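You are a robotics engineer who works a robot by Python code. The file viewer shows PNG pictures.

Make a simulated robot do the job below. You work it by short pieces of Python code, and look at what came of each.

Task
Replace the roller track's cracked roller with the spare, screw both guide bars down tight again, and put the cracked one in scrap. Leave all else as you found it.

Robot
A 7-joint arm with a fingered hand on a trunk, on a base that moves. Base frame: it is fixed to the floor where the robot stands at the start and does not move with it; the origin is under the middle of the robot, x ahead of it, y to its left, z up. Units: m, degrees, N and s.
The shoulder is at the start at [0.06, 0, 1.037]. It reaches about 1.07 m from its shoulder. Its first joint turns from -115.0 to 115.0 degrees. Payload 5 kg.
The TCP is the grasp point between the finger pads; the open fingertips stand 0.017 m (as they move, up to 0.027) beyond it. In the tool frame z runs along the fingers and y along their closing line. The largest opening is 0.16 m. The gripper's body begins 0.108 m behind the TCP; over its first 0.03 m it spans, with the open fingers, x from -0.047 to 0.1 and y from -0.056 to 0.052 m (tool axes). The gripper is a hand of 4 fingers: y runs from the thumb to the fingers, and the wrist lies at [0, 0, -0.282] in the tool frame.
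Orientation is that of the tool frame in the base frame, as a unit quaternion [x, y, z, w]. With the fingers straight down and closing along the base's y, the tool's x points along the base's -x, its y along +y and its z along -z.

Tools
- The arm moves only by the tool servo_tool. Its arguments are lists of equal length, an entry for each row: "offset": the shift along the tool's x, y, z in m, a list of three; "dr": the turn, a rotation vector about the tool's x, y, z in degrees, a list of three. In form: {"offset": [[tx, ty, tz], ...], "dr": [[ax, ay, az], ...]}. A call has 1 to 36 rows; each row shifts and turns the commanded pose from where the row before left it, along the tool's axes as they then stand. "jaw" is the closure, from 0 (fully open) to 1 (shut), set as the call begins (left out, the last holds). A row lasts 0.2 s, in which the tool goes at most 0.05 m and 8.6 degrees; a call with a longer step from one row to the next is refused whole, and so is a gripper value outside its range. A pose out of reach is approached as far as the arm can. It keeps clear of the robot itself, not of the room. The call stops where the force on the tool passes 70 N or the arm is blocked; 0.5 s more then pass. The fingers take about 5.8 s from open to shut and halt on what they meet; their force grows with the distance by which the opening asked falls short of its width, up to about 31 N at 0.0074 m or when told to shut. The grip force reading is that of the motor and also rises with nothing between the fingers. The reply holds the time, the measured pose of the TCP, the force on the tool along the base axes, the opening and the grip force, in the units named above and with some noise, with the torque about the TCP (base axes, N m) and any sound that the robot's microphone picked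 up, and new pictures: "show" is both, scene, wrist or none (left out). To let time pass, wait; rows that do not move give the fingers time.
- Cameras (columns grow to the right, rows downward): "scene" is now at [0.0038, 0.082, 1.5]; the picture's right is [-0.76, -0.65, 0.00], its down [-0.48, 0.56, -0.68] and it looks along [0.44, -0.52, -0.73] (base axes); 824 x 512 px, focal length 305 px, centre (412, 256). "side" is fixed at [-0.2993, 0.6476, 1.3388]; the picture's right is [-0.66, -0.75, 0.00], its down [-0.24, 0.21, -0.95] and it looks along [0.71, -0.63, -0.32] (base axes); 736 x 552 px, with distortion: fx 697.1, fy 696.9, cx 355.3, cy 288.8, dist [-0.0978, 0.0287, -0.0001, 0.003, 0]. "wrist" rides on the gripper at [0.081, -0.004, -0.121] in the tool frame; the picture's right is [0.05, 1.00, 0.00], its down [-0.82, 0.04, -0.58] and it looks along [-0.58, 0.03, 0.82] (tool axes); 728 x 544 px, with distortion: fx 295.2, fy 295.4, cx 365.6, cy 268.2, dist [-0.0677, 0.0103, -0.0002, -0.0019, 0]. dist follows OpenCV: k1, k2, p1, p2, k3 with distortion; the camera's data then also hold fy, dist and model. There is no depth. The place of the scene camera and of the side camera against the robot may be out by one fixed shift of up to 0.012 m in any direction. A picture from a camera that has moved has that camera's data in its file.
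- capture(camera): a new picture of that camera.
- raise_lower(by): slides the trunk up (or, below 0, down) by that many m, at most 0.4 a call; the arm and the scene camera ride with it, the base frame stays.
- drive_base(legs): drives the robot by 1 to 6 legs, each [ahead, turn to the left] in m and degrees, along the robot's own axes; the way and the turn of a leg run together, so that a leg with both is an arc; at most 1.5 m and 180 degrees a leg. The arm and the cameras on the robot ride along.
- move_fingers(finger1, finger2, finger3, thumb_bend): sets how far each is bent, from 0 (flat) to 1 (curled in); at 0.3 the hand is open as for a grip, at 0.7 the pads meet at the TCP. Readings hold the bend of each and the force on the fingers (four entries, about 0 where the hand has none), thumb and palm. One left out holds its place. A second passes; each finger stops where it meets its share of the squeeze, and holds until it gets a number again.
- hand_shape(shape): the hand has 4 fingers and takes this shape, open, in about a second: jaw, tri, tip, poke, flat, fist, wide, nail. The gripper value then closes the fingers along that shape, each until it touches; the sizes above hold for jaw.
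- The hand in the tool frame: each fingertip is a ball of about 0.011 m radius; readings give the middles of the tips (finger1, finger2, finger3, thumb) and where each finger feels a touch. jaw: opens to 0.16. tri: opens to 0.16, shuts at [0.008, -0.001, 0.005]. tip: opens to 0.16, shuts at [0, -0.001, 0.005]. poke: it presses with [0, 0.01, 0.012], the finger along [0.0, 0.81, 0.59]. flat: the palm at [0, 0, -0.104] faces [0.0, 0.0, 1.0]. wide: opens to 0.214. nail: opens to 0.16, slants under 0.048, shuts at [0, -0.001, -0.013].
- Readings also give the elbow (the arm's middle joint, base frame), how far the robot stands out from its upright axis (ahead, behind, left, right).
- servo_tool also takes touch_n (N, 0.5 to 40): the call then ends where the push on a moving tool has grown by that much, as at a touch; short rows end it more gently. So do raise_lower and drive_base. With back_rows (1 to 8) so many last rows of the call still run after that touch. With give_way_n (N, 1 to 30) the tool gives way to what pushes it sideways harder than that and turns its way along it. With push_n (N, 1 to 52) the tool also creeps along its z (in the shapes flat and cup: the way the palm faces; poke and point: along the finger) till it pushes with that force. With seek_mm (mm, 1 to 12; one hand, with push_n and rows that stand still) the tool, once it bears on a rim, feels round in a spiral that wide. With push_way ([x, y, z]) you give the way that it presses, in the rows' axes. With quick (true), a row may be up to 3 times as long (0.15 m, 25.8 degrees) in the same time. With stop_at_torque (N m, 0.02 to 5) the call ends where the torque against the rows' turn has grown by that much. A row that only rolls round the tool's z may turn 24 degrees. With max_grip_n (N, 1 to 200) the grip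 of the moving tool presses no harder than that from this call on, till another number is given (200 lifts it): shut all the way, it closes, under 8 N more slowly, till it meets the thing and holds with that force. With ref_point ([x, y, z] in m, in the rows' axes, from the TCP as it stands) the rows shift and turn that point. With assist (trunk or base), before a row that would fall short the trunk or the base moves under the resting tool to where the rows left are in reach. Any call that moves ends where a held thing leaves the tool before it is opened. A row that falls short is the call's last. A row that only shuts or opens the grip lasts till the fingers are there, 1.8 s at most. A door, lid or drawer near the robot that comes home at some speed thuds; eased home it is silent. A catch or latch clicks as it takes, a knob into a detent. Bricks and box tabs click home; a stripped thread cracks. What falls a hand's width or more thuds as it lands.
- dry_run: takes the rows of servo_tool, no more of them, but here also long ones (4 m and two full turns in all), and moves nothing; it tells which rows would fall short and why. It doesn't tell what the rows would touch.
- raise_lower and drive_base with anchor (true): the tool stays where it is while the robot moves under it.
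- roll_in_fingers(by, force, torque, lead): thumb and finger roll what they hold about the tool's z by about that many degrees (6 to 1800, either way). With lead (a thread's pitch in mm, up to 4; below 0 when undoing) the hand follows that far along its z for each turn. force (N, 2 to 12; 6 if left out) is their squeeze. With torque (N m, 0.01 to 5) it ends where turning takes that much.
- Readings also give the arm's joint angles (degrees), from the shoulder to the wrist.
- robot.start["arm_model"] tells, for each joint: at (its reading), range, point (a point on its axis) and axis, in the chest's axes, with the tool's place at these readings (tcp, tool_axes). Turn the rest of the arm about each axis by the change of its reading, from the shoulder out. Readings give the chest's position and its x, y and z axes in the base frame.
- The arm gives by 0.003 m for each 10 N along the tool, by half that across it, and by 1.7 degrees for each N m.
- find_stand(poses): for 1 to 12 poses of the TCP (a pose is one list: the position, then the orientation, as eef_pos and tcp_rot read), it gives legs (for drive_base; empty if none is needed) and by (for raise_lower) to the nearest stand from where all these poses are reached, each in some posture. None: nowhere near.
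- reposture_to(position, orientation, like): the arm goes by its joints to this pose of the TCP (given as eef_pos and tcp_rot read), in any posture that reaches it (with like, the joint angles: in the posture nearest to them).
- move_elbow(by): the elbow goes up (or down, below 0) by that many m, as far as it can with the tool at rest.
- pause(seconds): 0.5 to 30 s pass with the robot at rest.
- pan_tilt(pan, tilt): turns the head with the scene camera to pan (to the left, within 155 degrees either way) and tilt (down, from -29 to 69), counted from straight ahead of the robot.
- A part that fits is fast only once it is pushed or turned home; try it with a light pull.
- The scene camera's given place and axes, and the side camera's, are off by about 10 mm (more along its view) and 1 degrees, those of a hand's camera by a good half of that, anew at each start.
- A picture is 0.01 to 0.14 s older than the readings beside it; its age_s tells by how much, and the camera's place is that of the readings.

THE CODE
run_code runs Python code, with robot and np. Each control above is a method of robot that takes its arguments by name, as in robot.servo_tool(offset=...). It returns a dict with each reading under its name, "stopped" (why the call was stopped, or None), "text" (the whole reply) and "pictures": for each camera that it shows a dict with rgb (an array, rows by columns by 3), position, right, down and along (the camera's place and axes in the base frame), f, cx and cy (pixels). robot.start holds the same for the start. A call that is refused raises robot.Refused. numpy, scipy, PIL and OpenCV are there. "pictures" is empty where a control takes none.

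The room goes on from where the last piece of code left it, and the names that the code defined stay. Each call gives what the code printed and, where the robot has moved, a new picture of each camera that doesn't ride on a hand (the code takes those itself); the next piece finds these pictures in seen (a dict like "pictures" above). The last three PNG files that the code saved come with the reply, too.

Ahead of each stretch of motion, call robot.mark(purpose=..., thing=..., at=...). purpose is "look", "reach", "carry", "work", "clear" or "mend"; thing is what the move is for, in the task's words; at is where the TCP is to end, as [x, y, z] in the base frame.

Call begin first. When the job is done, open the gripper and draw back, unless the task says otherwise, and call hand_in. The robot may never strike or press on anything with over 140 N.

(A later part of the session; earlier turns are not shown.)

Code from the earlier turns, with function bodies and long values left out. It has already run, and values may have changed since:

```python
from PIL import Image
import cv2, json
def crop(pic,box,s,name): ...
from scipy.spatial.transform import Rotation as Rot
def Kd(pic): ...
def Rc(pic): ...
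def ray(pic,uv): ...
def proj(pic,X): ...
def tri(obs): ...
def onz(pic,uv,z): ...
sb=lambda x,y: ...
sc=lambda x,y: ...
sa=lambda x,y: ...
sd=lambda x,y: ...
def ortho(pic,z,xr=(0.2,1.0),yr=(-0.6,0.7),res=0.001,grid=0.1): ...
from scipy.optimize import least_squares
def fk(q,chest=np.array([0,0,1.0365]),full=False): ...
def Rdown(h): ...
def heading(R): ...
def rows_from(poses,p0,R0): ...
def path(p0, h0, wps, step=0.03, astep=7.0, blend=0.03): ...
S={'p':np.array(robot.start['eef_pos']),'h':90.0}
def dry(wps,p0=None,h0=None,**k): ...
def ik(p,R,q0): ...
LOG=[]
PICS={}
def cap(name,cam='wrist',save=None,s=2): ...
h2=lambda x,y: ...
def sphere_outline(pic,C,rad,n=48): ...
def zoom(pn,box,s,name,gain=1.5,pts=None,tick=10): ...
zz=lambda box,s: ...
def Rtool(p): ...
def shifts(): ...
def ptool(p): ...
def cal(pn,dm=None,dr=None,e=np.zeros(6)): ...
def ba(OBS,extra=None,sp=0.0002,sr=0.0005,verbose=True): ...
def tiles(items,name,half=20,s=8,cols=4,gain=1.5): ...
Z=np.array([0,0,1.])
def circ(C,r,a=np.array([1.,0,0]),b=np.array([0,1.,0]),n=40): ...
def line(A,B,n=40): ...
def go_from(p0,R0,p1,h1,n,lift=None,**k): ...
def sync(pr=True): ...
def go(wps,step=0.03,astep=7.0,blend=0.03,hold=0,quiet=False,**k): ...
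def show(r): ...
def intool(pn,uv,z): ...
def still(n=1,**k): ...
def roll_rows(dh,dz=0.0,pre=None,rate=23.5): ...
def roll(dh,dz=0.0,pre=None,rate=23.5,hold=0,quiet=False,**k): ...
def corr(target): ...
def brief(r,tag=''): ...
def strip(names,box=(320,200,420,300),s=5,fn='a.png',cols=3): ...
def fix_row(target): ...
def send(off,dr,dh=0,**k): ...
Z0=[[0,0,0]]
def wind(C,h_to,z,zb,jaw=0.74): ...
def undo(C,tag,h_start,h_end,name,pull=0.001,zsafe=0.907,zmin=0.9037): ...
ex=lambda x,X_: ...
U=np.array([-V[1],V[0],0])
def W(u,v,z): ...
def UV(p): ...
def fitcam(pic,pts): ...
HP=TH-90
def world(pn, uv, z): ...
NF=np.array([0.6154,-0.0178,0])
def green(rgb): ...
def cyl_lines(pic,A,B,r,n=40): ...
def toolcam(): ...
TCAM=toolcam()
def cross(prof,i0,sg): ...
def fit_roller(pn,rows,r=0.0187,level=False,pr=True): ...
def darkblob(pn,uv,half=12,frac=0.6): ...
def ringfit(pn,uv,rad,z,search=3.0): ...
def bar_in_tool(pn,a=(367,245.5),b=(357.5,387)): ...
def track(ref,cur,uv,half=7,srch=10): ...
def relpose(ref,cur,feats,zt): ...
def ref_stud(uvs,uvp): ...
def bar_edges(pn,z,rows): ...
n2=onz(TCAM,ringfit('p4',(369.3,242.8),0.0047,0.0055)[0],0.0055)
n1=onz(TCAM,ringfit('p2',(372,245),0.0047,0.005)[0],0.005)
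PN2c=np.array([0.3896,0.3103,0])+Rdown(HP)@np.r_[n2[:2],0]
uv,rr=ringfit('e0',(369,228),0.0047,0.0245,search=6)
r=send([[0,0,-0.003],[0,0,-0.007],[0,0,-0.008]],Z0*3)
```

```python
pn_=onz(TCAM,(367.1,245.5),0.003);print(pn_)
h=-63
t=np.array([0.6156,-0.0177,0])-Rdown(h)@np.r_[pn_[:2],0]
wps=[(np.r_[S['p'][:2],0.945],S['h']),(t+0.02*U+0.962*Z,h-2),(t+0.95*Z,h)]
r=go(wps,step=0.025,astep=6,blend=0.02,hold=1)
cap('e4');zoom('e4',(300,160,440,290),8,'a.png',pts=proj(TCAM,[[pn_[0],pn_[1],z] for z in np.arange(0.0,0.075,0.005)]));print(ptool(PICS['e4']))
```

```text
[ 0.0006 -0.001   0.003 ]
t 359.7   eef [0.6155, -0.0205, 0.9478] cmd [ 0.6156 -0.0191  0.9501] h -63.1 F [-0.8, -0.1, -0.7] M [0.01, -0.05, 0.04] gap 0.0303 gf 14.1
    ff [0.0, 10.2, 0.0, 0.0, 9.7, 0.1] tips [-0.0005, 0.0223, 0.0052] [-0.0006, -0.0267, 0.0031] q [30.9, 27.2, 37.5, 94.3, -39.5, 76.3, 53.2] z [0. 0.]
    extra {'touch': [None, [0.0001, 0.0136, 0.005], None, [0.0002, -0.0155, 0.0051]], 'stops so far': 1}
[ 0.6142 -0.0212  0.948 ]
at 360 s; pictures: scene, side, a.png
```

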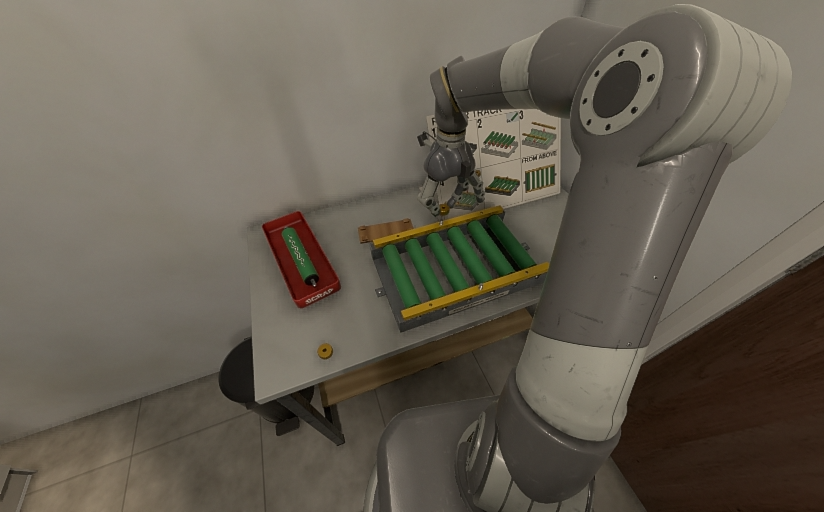

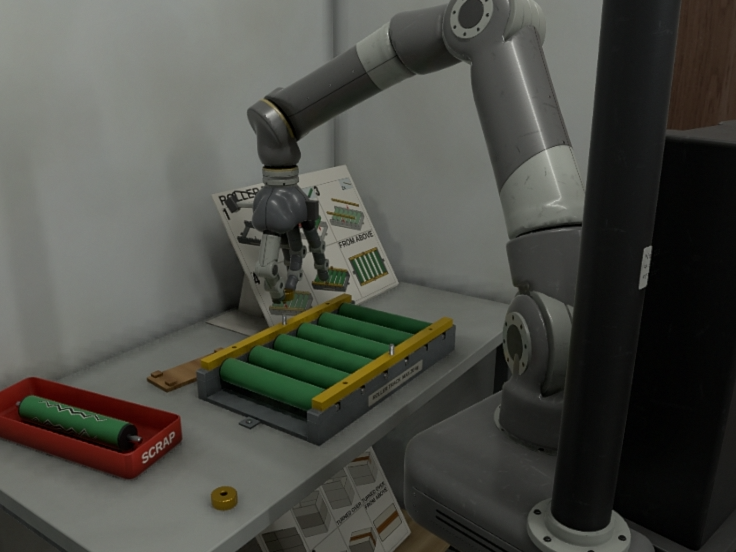

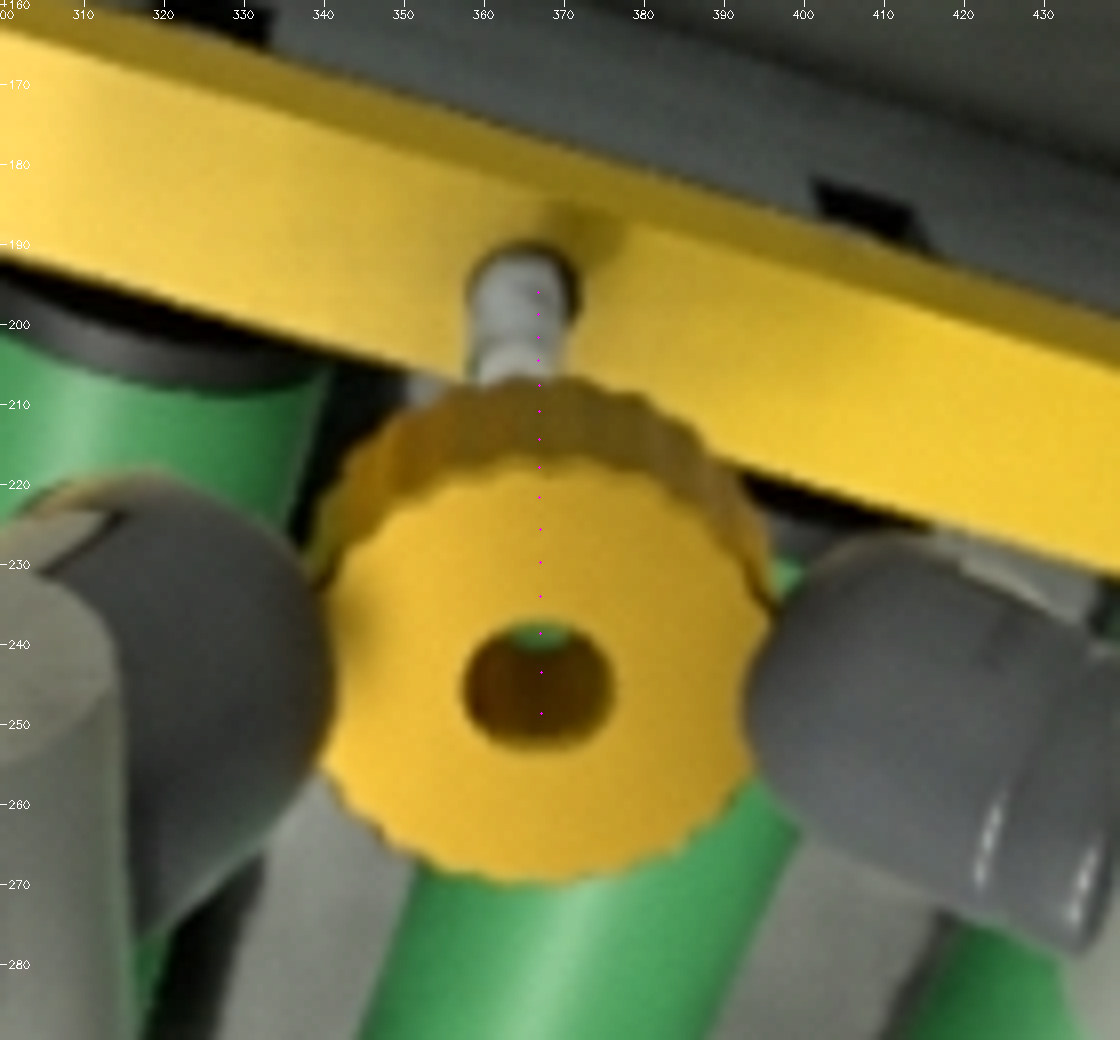

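```python
def relpose2(ref,cur,feats,zt,mv,half=8,srch=8):
    A=[];B=[];g=np.arange(-half,half+.01,0.25)
    R0=np.sqrt(PICS[ref]['rgb'].astype('f4'));C0=np.sqrt(PICS[cur]['rgb'].astype('f4'))
    for uv,zw in feats:
        P3=np.array([onz(TCAM,np.array(uv)+d,zt-zw) for d in([0,0],[1,0],[0,1])]);q=proj(TCAM,P3-mv);Ji=np.linalg.inv((q[1:]-q[0]).T)
        GX,GY=np.meshgrid(g,g);T=cv2.remap(R0,(uv[0]+Ji[0,0]*GX+Ji[0,1]*GY).astype('f4'),(uv[1]+Ji[1,0]*GX+Ji[1,1]*GY).astype('f4'),cv2.INTER_CUBIC)
        g2=np.arange(-half-srch,half+srch+.01,0.25);GX,GY=np.meshgrid(g2,g2);I=cv2.remap(C0,(q[0,0]+GX).astype('f4'),(q[0,1]+GY).astype('f4'),cv2.INTER_CUBIC)
        _,mx,_,loc=cv2.minMaxLoc(cv2.matchTemplate(I,T,cv2.TM_CCOEFF_NORMED))
        if mx>0.9:A.append(P3[0]);B.append(q[0]+np.array(loc)/4-srch)
        else:print('drop',uv,round(mx,2))
    A=np.array(A);B=np.array(B)
    s=least_squares(lambda x:np.r_[((proj(TCAM,Rot.from_rotvec(x[3:]).apply(A)+x[:3])-B)/0.25).ravel(),x[3:6]/0.003],np.r_[-mv,0,0,0],x_scale=0.001,loss='soft_l1')
    print('rel',s.x[:3],np.degrees(s.x[3:]),'res',np.round(s.fun[:-3]*0.25,1));return lambda p:Rot.from_rotvec(s.x[3:]).apply(p)+s.x[:3]
mv=np.array([0.0016,-0.0015,0.029])
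r=send([list(mv*f) for f in(0.15,0.35,0.35,0.15)]+Z0,Z0*5);brief(r)
cap('e5')
Image.fromarray(np.vstack([zoom(n,(80,90,560,290),3,None,tick=20,gain=1.8) for n in('e4','e5')])).save('a.png')
```

```text
t 360.9  eef [0.6162, -0.0173, 0.9215] F [0.2, 1.0, -1.2] M [-0.01, 0.01, 0.0] gap 0.0303 ff [0.0, 10.1, 0.0, 0.1, 9.7] j7 56.4 {}
at 361 s; pictures: scene, side, a.png
```

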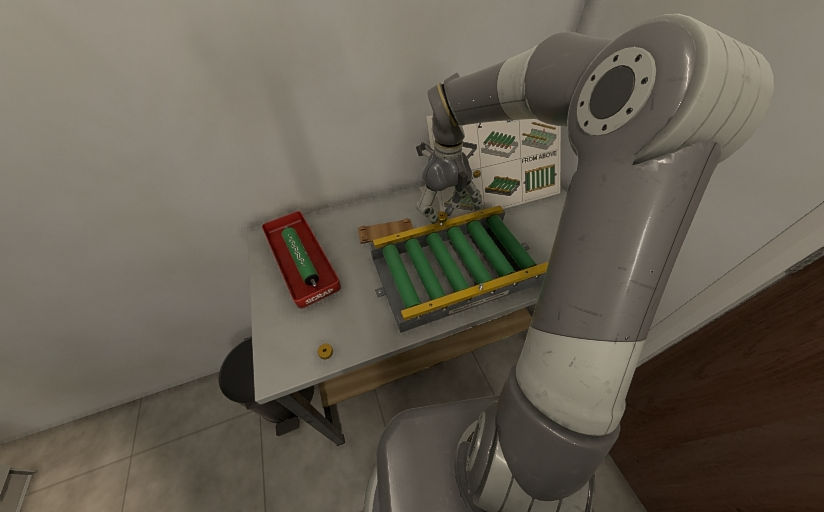

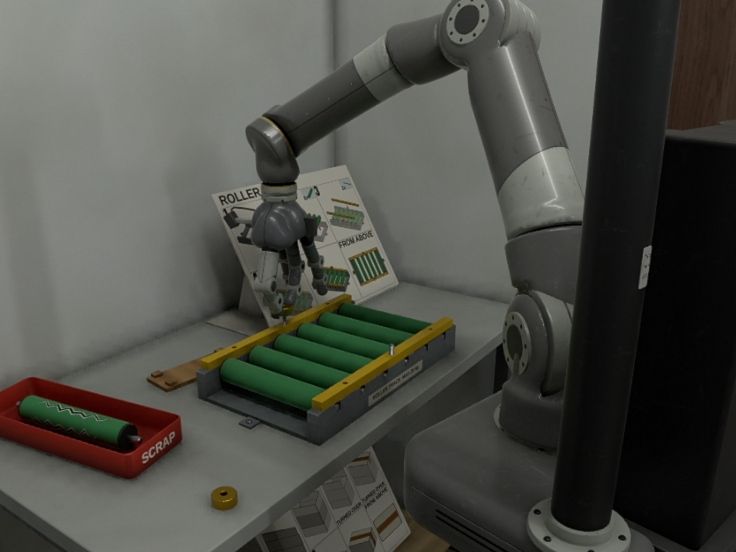

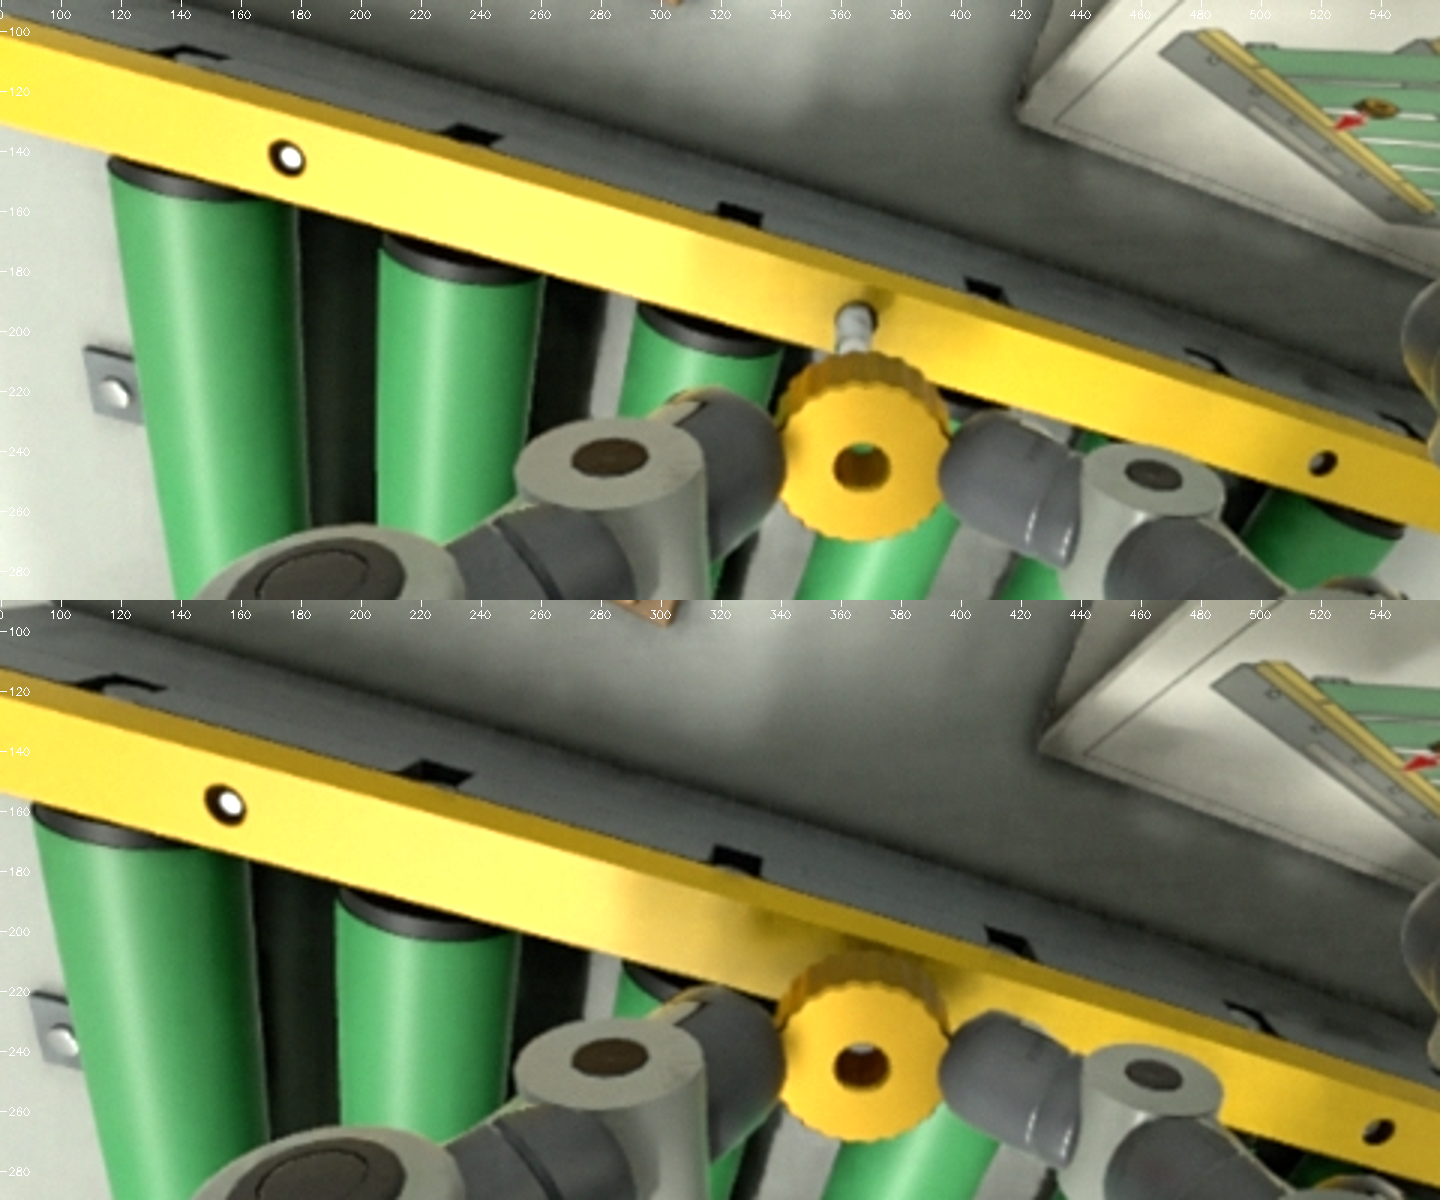

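```python
def mid_holes(pn,a,b,z0):
    A=ringfit(pn,a,0.0036,z0)[0];B=ringfit(pn,b,0.0036,z0)[0]
    zs=np.linspace(0.0,0.09,91);Ls=[np.linalg.norm(onz(TCAM,A,z)-onz(TCAM,B,z)) for z in zs];z=np.interp(0.248,Ls,zs)
    m=(onz(TCAM,A,z)+onz(TCAM,B,z))/2;print(pn,A,B,m);return m
m4=mid_holes('e4',(175.3,142.2),(520.5,243.8),0.065);print(onz(TCAM,(364.2,196.8),m4[2]))
m5=mid_holes('e5',(154.7,157.8),(539.2,266.7),0.038)
```

```text
e4 [175.5873 142.3272] [520.5991 244.1687] [ 0.0017 -0.0021  0.0661]
[ 0.0015 -0.0028  0.0661]
e5 [154.8903 157.7121] [539.22   267.0946] [-0.0005  0.0002  0.0389]
at 361 s; pictures: none, as the robot has not moved
```

```python
r=send([[-0.0006,0.0005,0.003],[0,0,0.002]]+[[0,0,0.0015]]*10,Z0*12,touch_n=3);show(r)
cap('e6');strip(['e5','e6','f13'])
```

```text
t 363.6 STOP: stopped in row 11: the force on the tool changed by as much as was asked; the commanded pose now lies on the row's line, as far along as the tool got eef [0.6166, -0.0193, 0.9068] cmd [ 0.616  -0.0177  0.9066] h -63.1 F [0.4, -0.6, 1.4] M [0.0, 0.0, -0.03] gap 0.0301 gf 14.1
    ff [0.0, 10.7, 0.1, 0.0, 10.3, 0.1] tips [-0.0005, 0.0223, 0.0052] [-0.0006, -0.0267, 0.0031] q [30.5, 30.3, 37.5, 96.8, -40.3, 70.5, 57.6] z [0. 0.]
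    extra {'touch': [None, [0.0005, 0.0145, 0.005], None, [-0.0001, -0.016, 0.0047]], 'stops so far': 1, 'stopped in row 11': "the force on the tool changed by as much as was asked; the commanded pose now lies on the row's line, as far along as the tool got"}
at 364 s; pictures: scene, side, a.png
```

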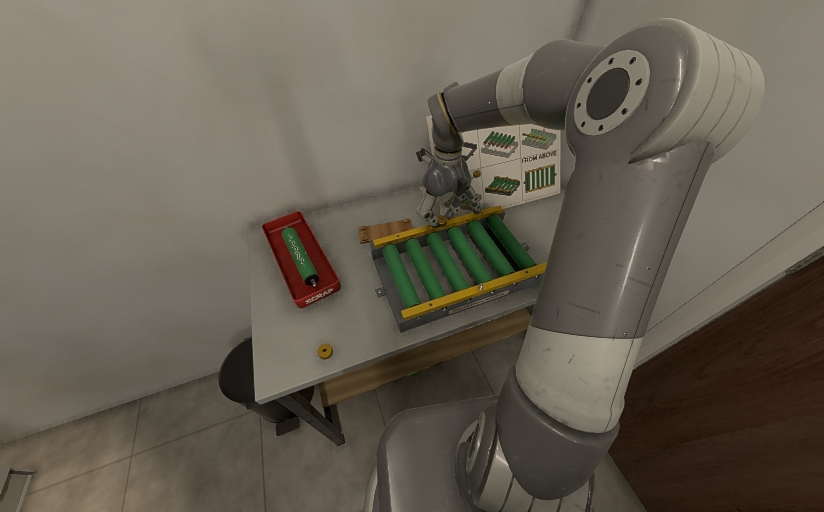

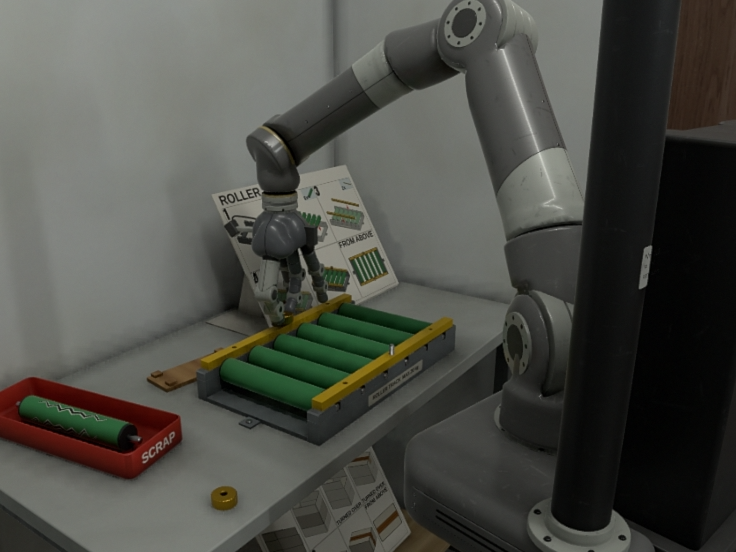

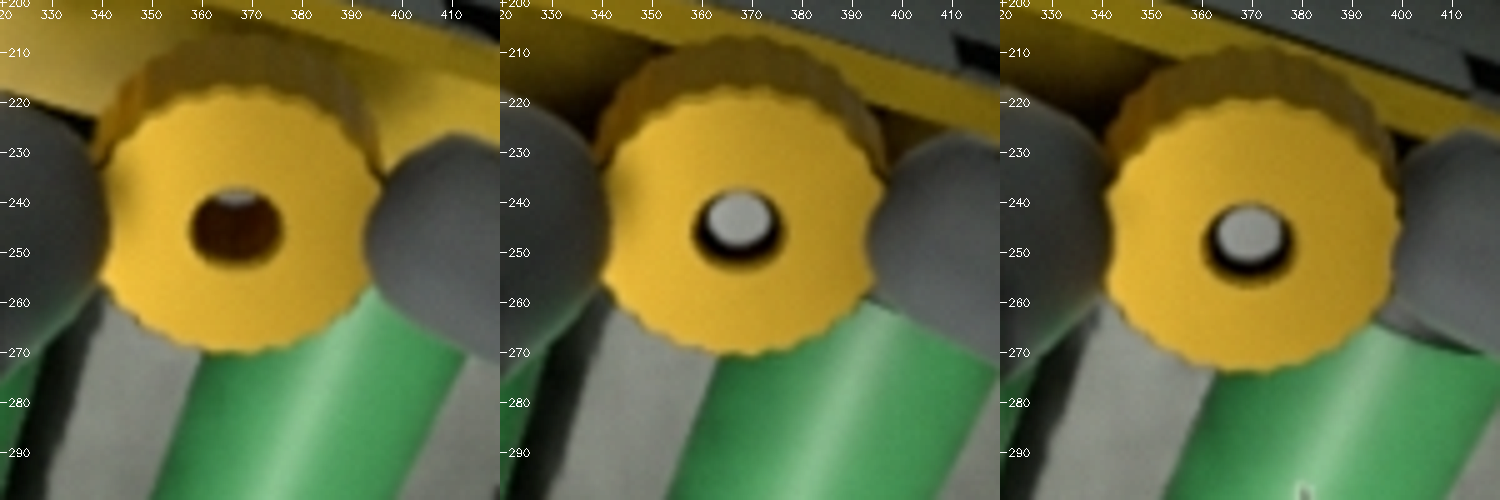

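```python
robot.mark(purpose='work',thing='thumb nut of the far guide bar',at=(NF+0.90*Z).tolist())
o,d=roll_rows(-118,-0.0005,rate=8.4);o[0][2]+=0.0005
r=send(o,d,stop_at_torque=0.2,ref_point=[0.0003,-0.0009,0]);show(r)
cap('e7');strip(['e6','e7'],s=7)
```

```text
t 367.2   eef [0.6148, -0.0176, 0.9069] cmd [ 0.6148 -0.0166  0.906 ] h 178.7 F [-0.3, -3.7, -1.3] M [0.0, -0.03, 0.04] gap 0.0303 gf 14.4
    ff [0.0, 10.0, 0.0, 0.1, 9.4, 0.0] tips [-0.0005, 0.0223, 0.0052] [-0.0006, -0.0267, 0.0031] q [13.3, 25.9, 14.4, 97.4, -25.9, 67.4, 166.8] z [ 0.0042 -0.0015]
    extra {'touch': [None, [-0.0002, 0.0143, 0.0055], None, [-0.0003, -0.0154, 0.006]], 'stops so far': 1}
at 367 s; pictures: scene, side, a.png
```

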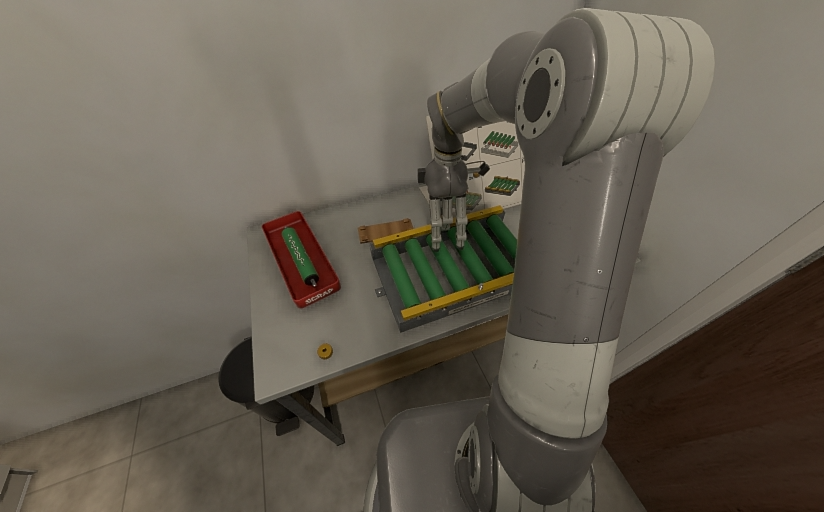

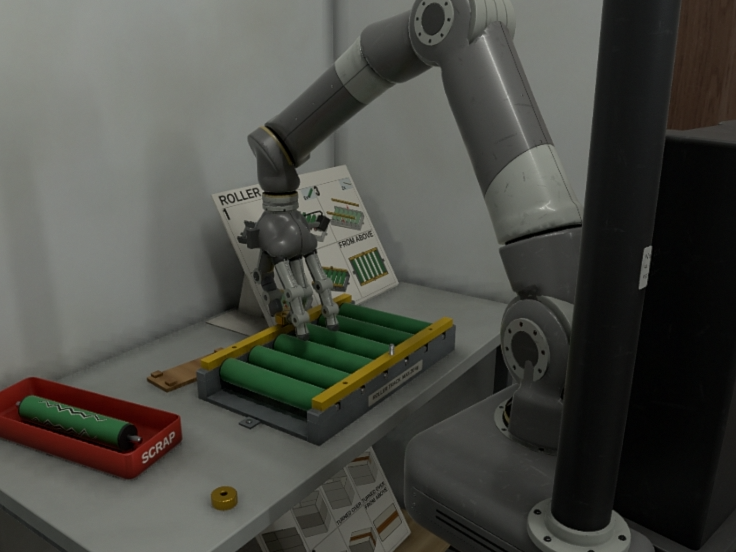

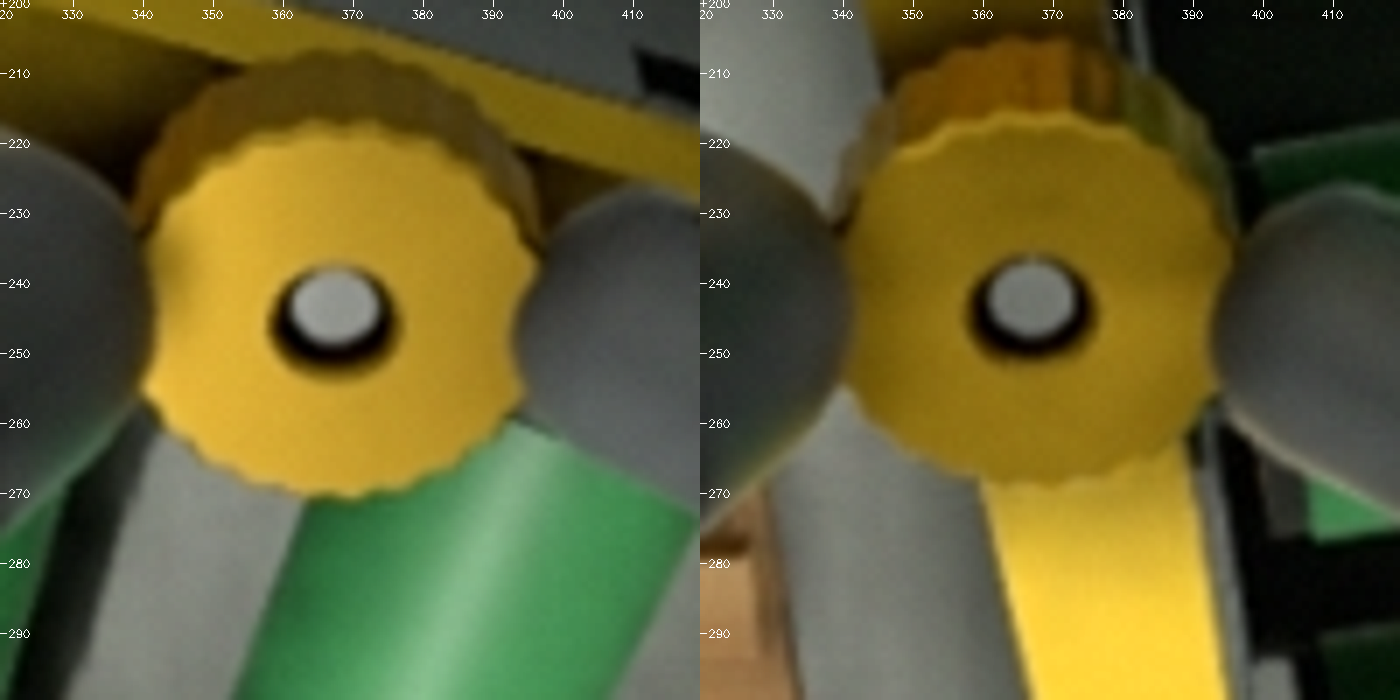

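```python
turned={'F':118}
def doup(C,tag,h_start,h_end,name,z=0.9037,rate=23.5,tq=0.15):
    wind(C,h_start,z,0.9075)
    span=h_end-S['h'];dz=span/360*0.00125
    o,d=roll_rows(span,dz,rate=rate);h0=S['h']
    r=send(Z0+o,Z0+d,jaw=0.87,max_grip_n=14,stop_at_torque=tq);brief(r,name)
    turned[tag]+=h0-S['h'];cap(name);return r
NF=np.array([0.6155,-0.0179,0]);names=[]
for k in range(6):
    r=doup(NF,'F',-62,-182,'g%d'%k);names.append('g%d'%k)
    if r['stopped']:break
strip(names);print(turned)
```

```text
g0 t 372.9  eef [0.6152, -0.0176, 0.9037] F [-0.8, 1.3, -0.1] M [0.02, -0.03, 0.05] gap 0.0277 ff [0.0, 11.7, 0.0, 0.0, 11.8] j7 167.2 {}
g1 t 378.8  eef [0.615, -0.018, 0.9041] F [-0.1, -0.2, -0.1] M [-0.03, 0.02, -0.01] gap 0.029 ff [0.1, 11.6, 0.0, 0.0, 11.5] j7 167.6 {}
g2 t 384.6  eef [0.6158, -0.0182, 0.9033] F [0.0, 1.6, 0.2] M [-0.01, 0.02, 0.01] gap 0.0253 ff [0.1, 13.2, 0.0, 0.0, 12.8] j7 167.8 {}
g3 t 390.6  eef [0.6161, -0.018, 0.9026] F [0.6, 1.4, 0.0] M [0.03, 0.0, 0.04] gap 0.0284 ff [0.0, 12.0, 0.0, 0.0, 12.3] j7 167.0 {}
g4 t 396.5  eef [0.6147, -0.0178, 0.9037] F [0.0, 0.0, -0.6] M [-0.02, 0.0, 0.02] gap 0.0281 ff [0.0, 11.6, 0.0, 0.0, 11.6] j7 167.7 {}
g5 t 402.4  eef [0.6148, -0.0178, 0.9033] F [0.5, 1.8, 0.1] M [0.04, -0.04, 0.03] gap 0.0283 ff [0.1, 11.4, 0.0, 0.0, 11.8] j7 166.8 {}
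{'F': np.float64(838.011746614917)}
at 402 s; pictures: scene, side, a.png
```

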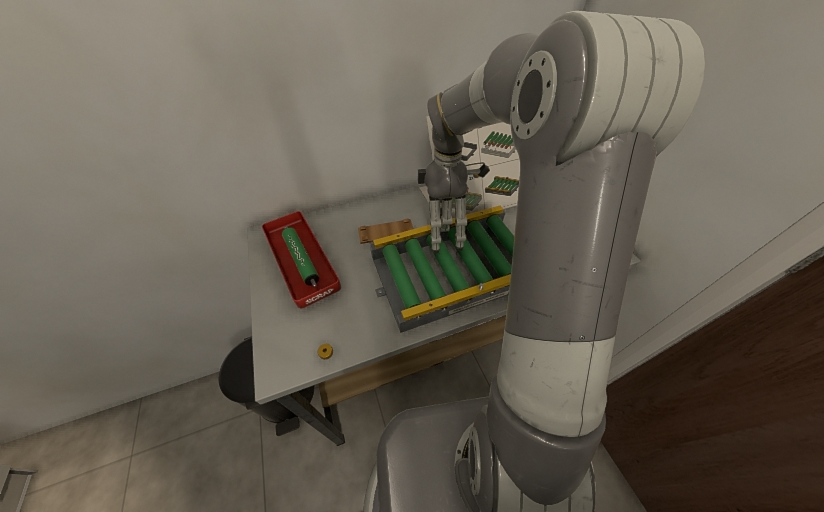

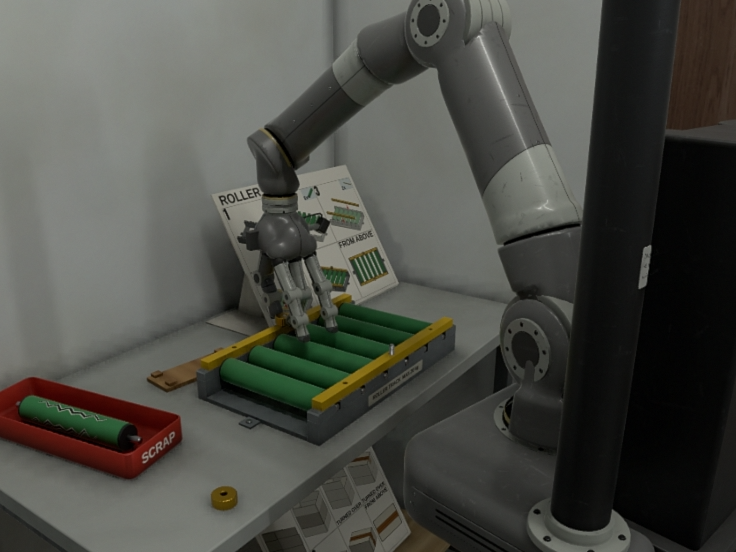

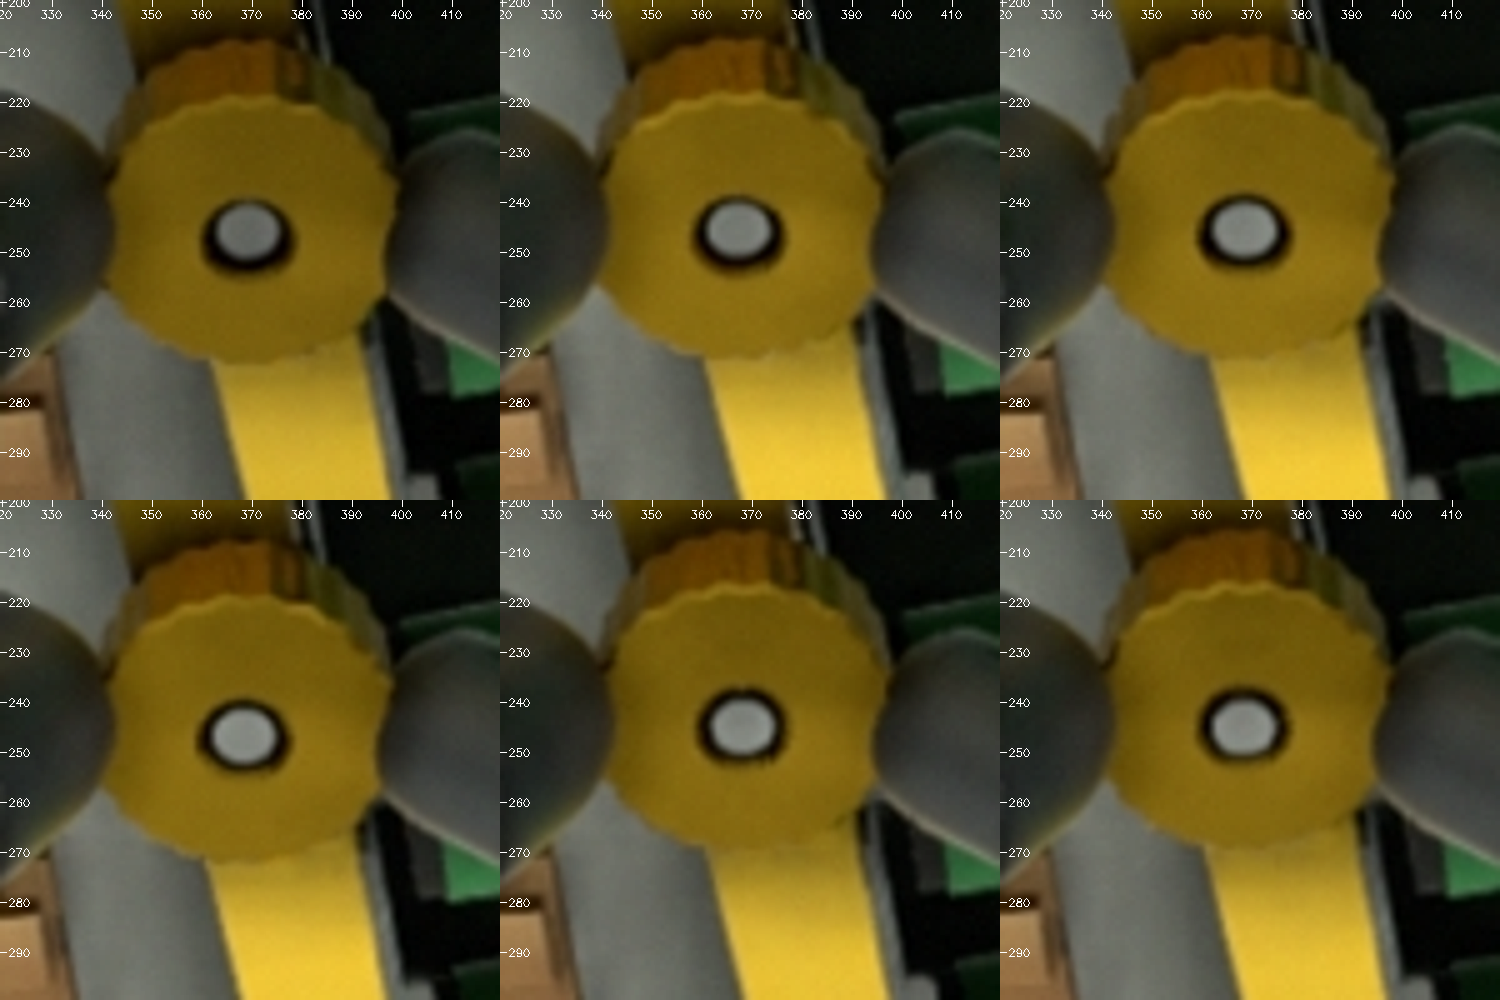

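```python
names=[]
for k in range(6,14):
    r=doup(NF,'F',-62,-182,'g%d'%k,z=0.9034,rate=23.5 if k<10 else 10);names.append('g%d'%k)
    if r['stopped'] or abs(r['moment'][2])>0.09:break
strip(names);print(turned,S['h']);print(r['text'])
```

```text
g6 t 408.3  eef [0.6156, -0.0188, 0.9016] F [-0.3, 0.0, 1.2] M [0.0, 0.0, 0.03] gap 0.0291 ff [0.0, 11.8, 0.0, 0.1, 11.0] j7 166.9 {}
g7 t 414.2  eef [0.616, -0.0175, 0.9025] F [0.8, -0.2, -0.5] M [-0.01, -0.01, 0.03] gap 0.0286 ff [0.0, 10.8, 0.0, 0.0, 10.9] j7 167.2 {}
g8 t 420.1  eef [0.6145, -0.017, 0.9045] F [0.4, 1.2, 0.5] M [0.03, -0.01, 0.08] gap 0.0272 ff [0.0, 12.1, 0.0, 0.0, 11.6] j7 167.0 {}
g9 t 426.0  eef [0.6162, -0.0176, 0.9034] F [-0.9, -1.4, 0.5] M [-0.06, -0.03, 0.02] gap 0.0264 ff [0.0, 12.8, 0.1, 0.1, 11.4] j7 166.6 {}
g10 t 433.2  eef [0.6163, -0.0177, 0.9014] F [1.1, 0.5, -0.8] M [0.0, -0.02, 0.01] gap 0.028 ff [0.1, 10.9, 0.0, 0.1, 12.0] j7 166.7 {}
g11 t 439.4 stopped in row 10: the torque grew by the amount asked; the commanded pose is now the measured one eef [0.6148, -0.0188, 0.9047] F [1.1, -0.2, 0.3] M [0.04, -0.02, -0.05] gap 0.0257 ff [0.0, 11.9, 0.1, 0.0, 11.7] j7 112.5 {}
{'F': np.float64(1499.9776358605934)} -123.95458680773794
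t: 439.4
eef_pos: [0.6148, -0.0188, 0.9047]
tcp_rot: [0.956, -0.292, 0.0, -0.001]
wrist_force: [1.1, -0.2, 0.3]
moment: [0.04, -0.02, -0.05]
finger_gap: 0.0257
grasp_force: 14.0
shape: tip
bend: [0.23, 0.64, 0.27, 0.63]
finger forces: [0.0, 11.9, 0.1, 0.0, 11.7, 0.0]
fingertips: [[0.03, 0.0986, 0.004], [0.0, 0.0214, 0.0065], [-0.0295, 0.0952, 0.0036], [0.0004, -0.026, 0.0043]]
touch: [-, [0.0003, 0.0142, 0.0072], -, [0.0, -0.0164, 0.007]]
joint angles: [19.9, 27.3, 22.7, 97.3, -30.6, 67.9, 112.5]
elbow: [0.2645, -0.0559, 1.3627]
joints allow a turn about the tool's z of: [70.0, -300.0]
trunk travel left (down, up): [-0.644, 0.346]
robot x, y, heading: [0.0034, 0.0022, 0.4]
stands out: [0.711, 0.302, 0.345, 0.345]
chest position: [0.0004, -0.0, 1.035]
chest axes: [[1.0, 0.0049, 0.0], [-0.0049, 1.0, -0.0001], [0.0, 0.0001, 1.0]]
head pan, tilt: [-8.0, 50.0]
stops so far: 1
stopped in row 10: the torque grew by the amount asked; the commanded pose is now the measured one
at 439 s; pictures: scene, side, a.png
```

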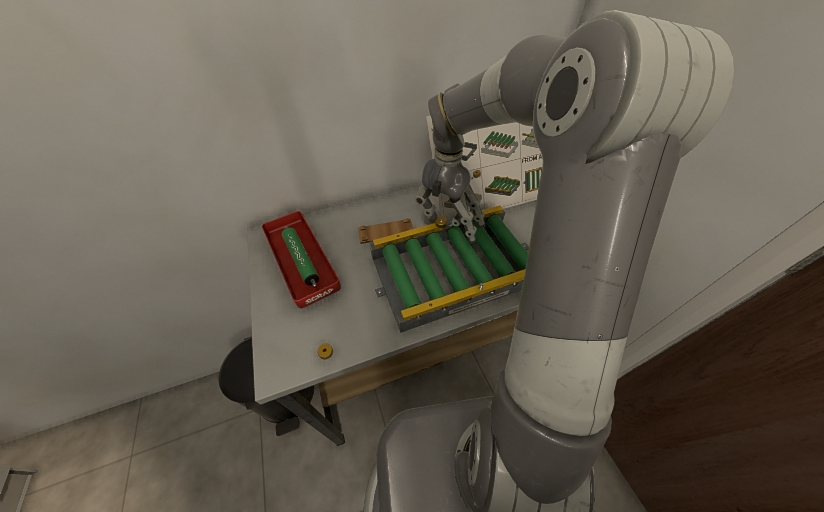

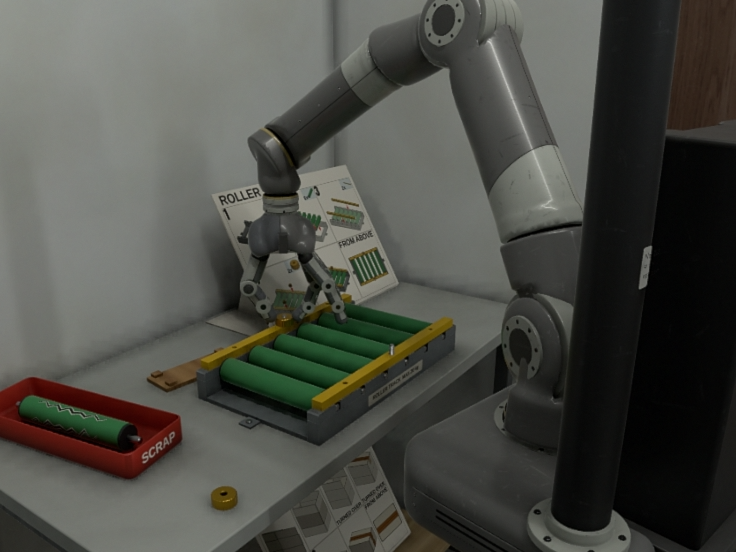

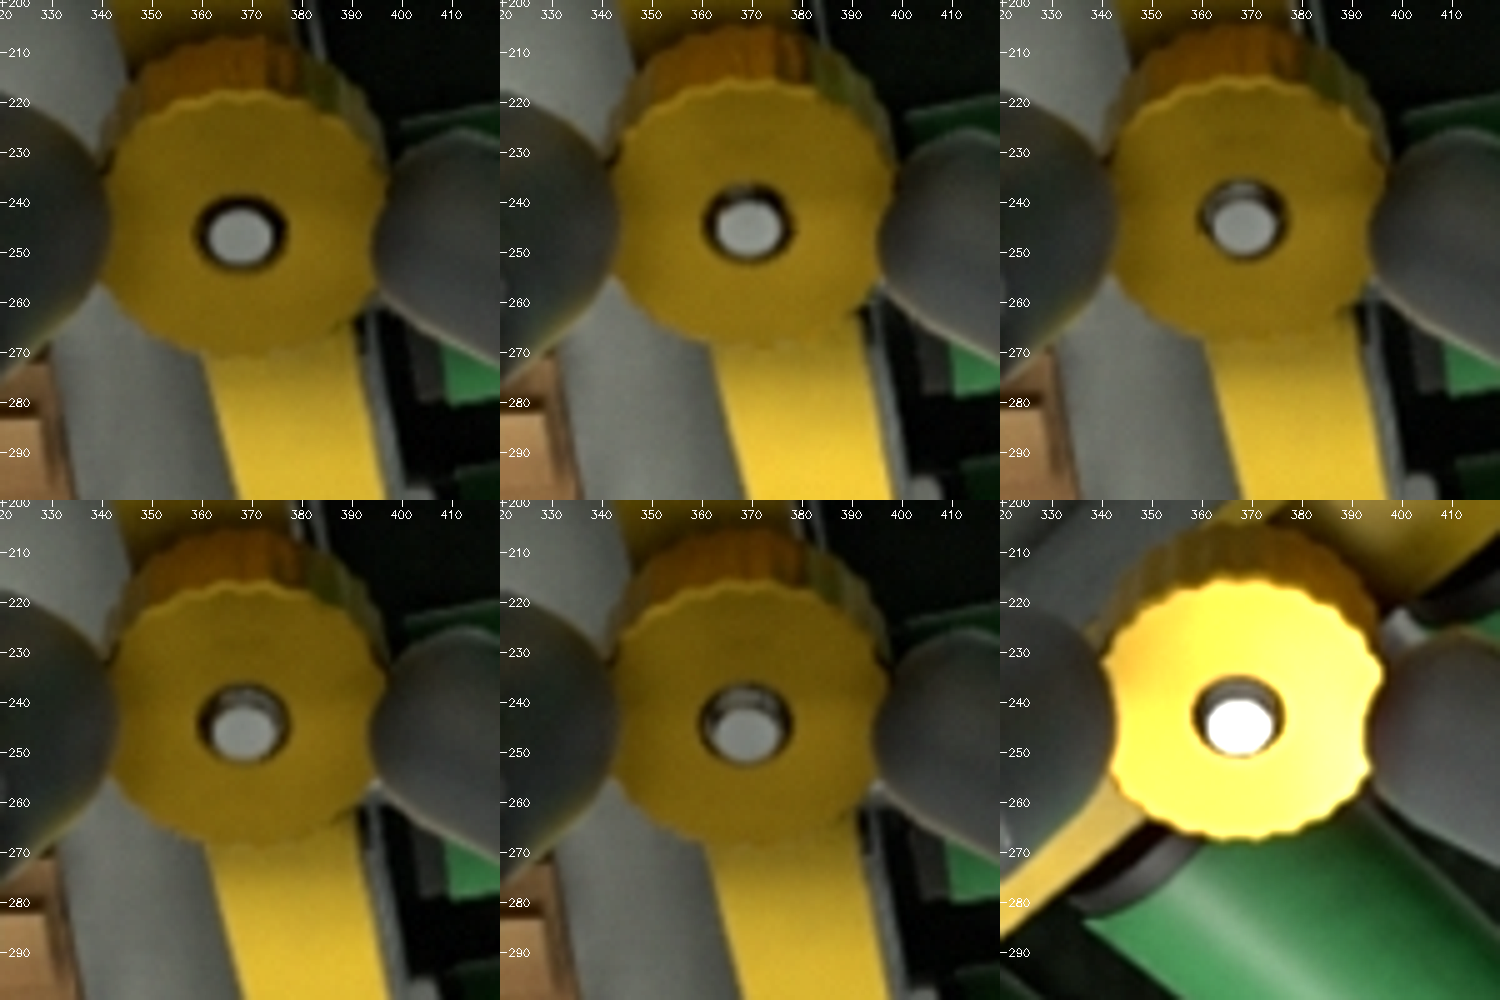

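```python
def tighten(C,h,name,tq=0.45):
    o1,d1=fix_row(C+0.906*Z)
    ps=path(C+0.906*Z,S['h'],[(C+0.906*Z,h)],0.01,8.0) if abs(h-S['h'])<60 else None
    if ps: o2,d2=rows_from(ps,C+0.906*Z,Rdown(S['h']))
    else: o2,d2=roll_rows(h-S['h'])
    r=send(Z0+o1+o2+[[0,0,0.004]]*2,Z0+d1+d2+Z0*2,jaw=0.74,stop_at_torque=0.5);brief(r)
    assert not r['stopped'] and max(r['finger forces'])<2
    r=send(Z0*4,Z0*4,jaw=1.0,max_grip_n=200);brief(r);cap(name+'a');h0=heading(Rtool(PICS[name+'a']))
    r=send(Z0*25,[[0,0,1.0]]*25,stop_at_torque=tq);show(r);cap(name+'b');print('turned',h0-heading(Rtool(PICS[name+'b'])))
    strip([name+'a',name+'b'],s=7);return r
r=tighten(NF,-146,'tF')
```

```text
t 442.4  eef [0.6168, -0.0185, 0.8981] F [0.7, 0.2, -0.3] M [0.01, 0.0, 0.0] gap 0.0415 ff [0.0, 0.0, 0.0, 0.0, 0.1] j7 132.6 {}
 t 445.3  eef [0.6153, -0.0191, 0.8971] F [-0.31, -0.11, 0.1] M [-0.03, 0.04, -0.09] gap 0.0276 ff [0.1, 27.3, 0.0, 0.0, 26.9] j7 132.7 {}
t 451.5 STOP: stopped in row 18: the torque grew by the amount asked; the commanded pose is now the measured one eef [0.6154, -0.0187, 0.8972] cmd [ 0.6158 -0.018   0.8964] h -161.4 F [-0.7, -1.0, 0.0] M [-0.04, 0.03, 0.35] gap 0.0277 gf 31.1
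    ff [0.0, 29.7, 0.1, 0.0, 29.1, 0.0] tips [0.0001, 0.0224, 0.0054] [0.0004, -0.0246, 0.0028] q [14.2, 27.2, 15.6, 97.1, -27.0, 67.1, 147.8] z [-0.0079 -0.0042]
    extra {'touch': [None, [-0.0014, 0.0147, 0.0064], None, [0.0011, -0.0169, 0.0032]], 'stops so far': 1, 'stopped in row 18': 'the torque grew by the amount asked; the commanded pose is now the measured one'}
turned 15.533519354453944
at 451 s; pictures: scene, side, a.png
```

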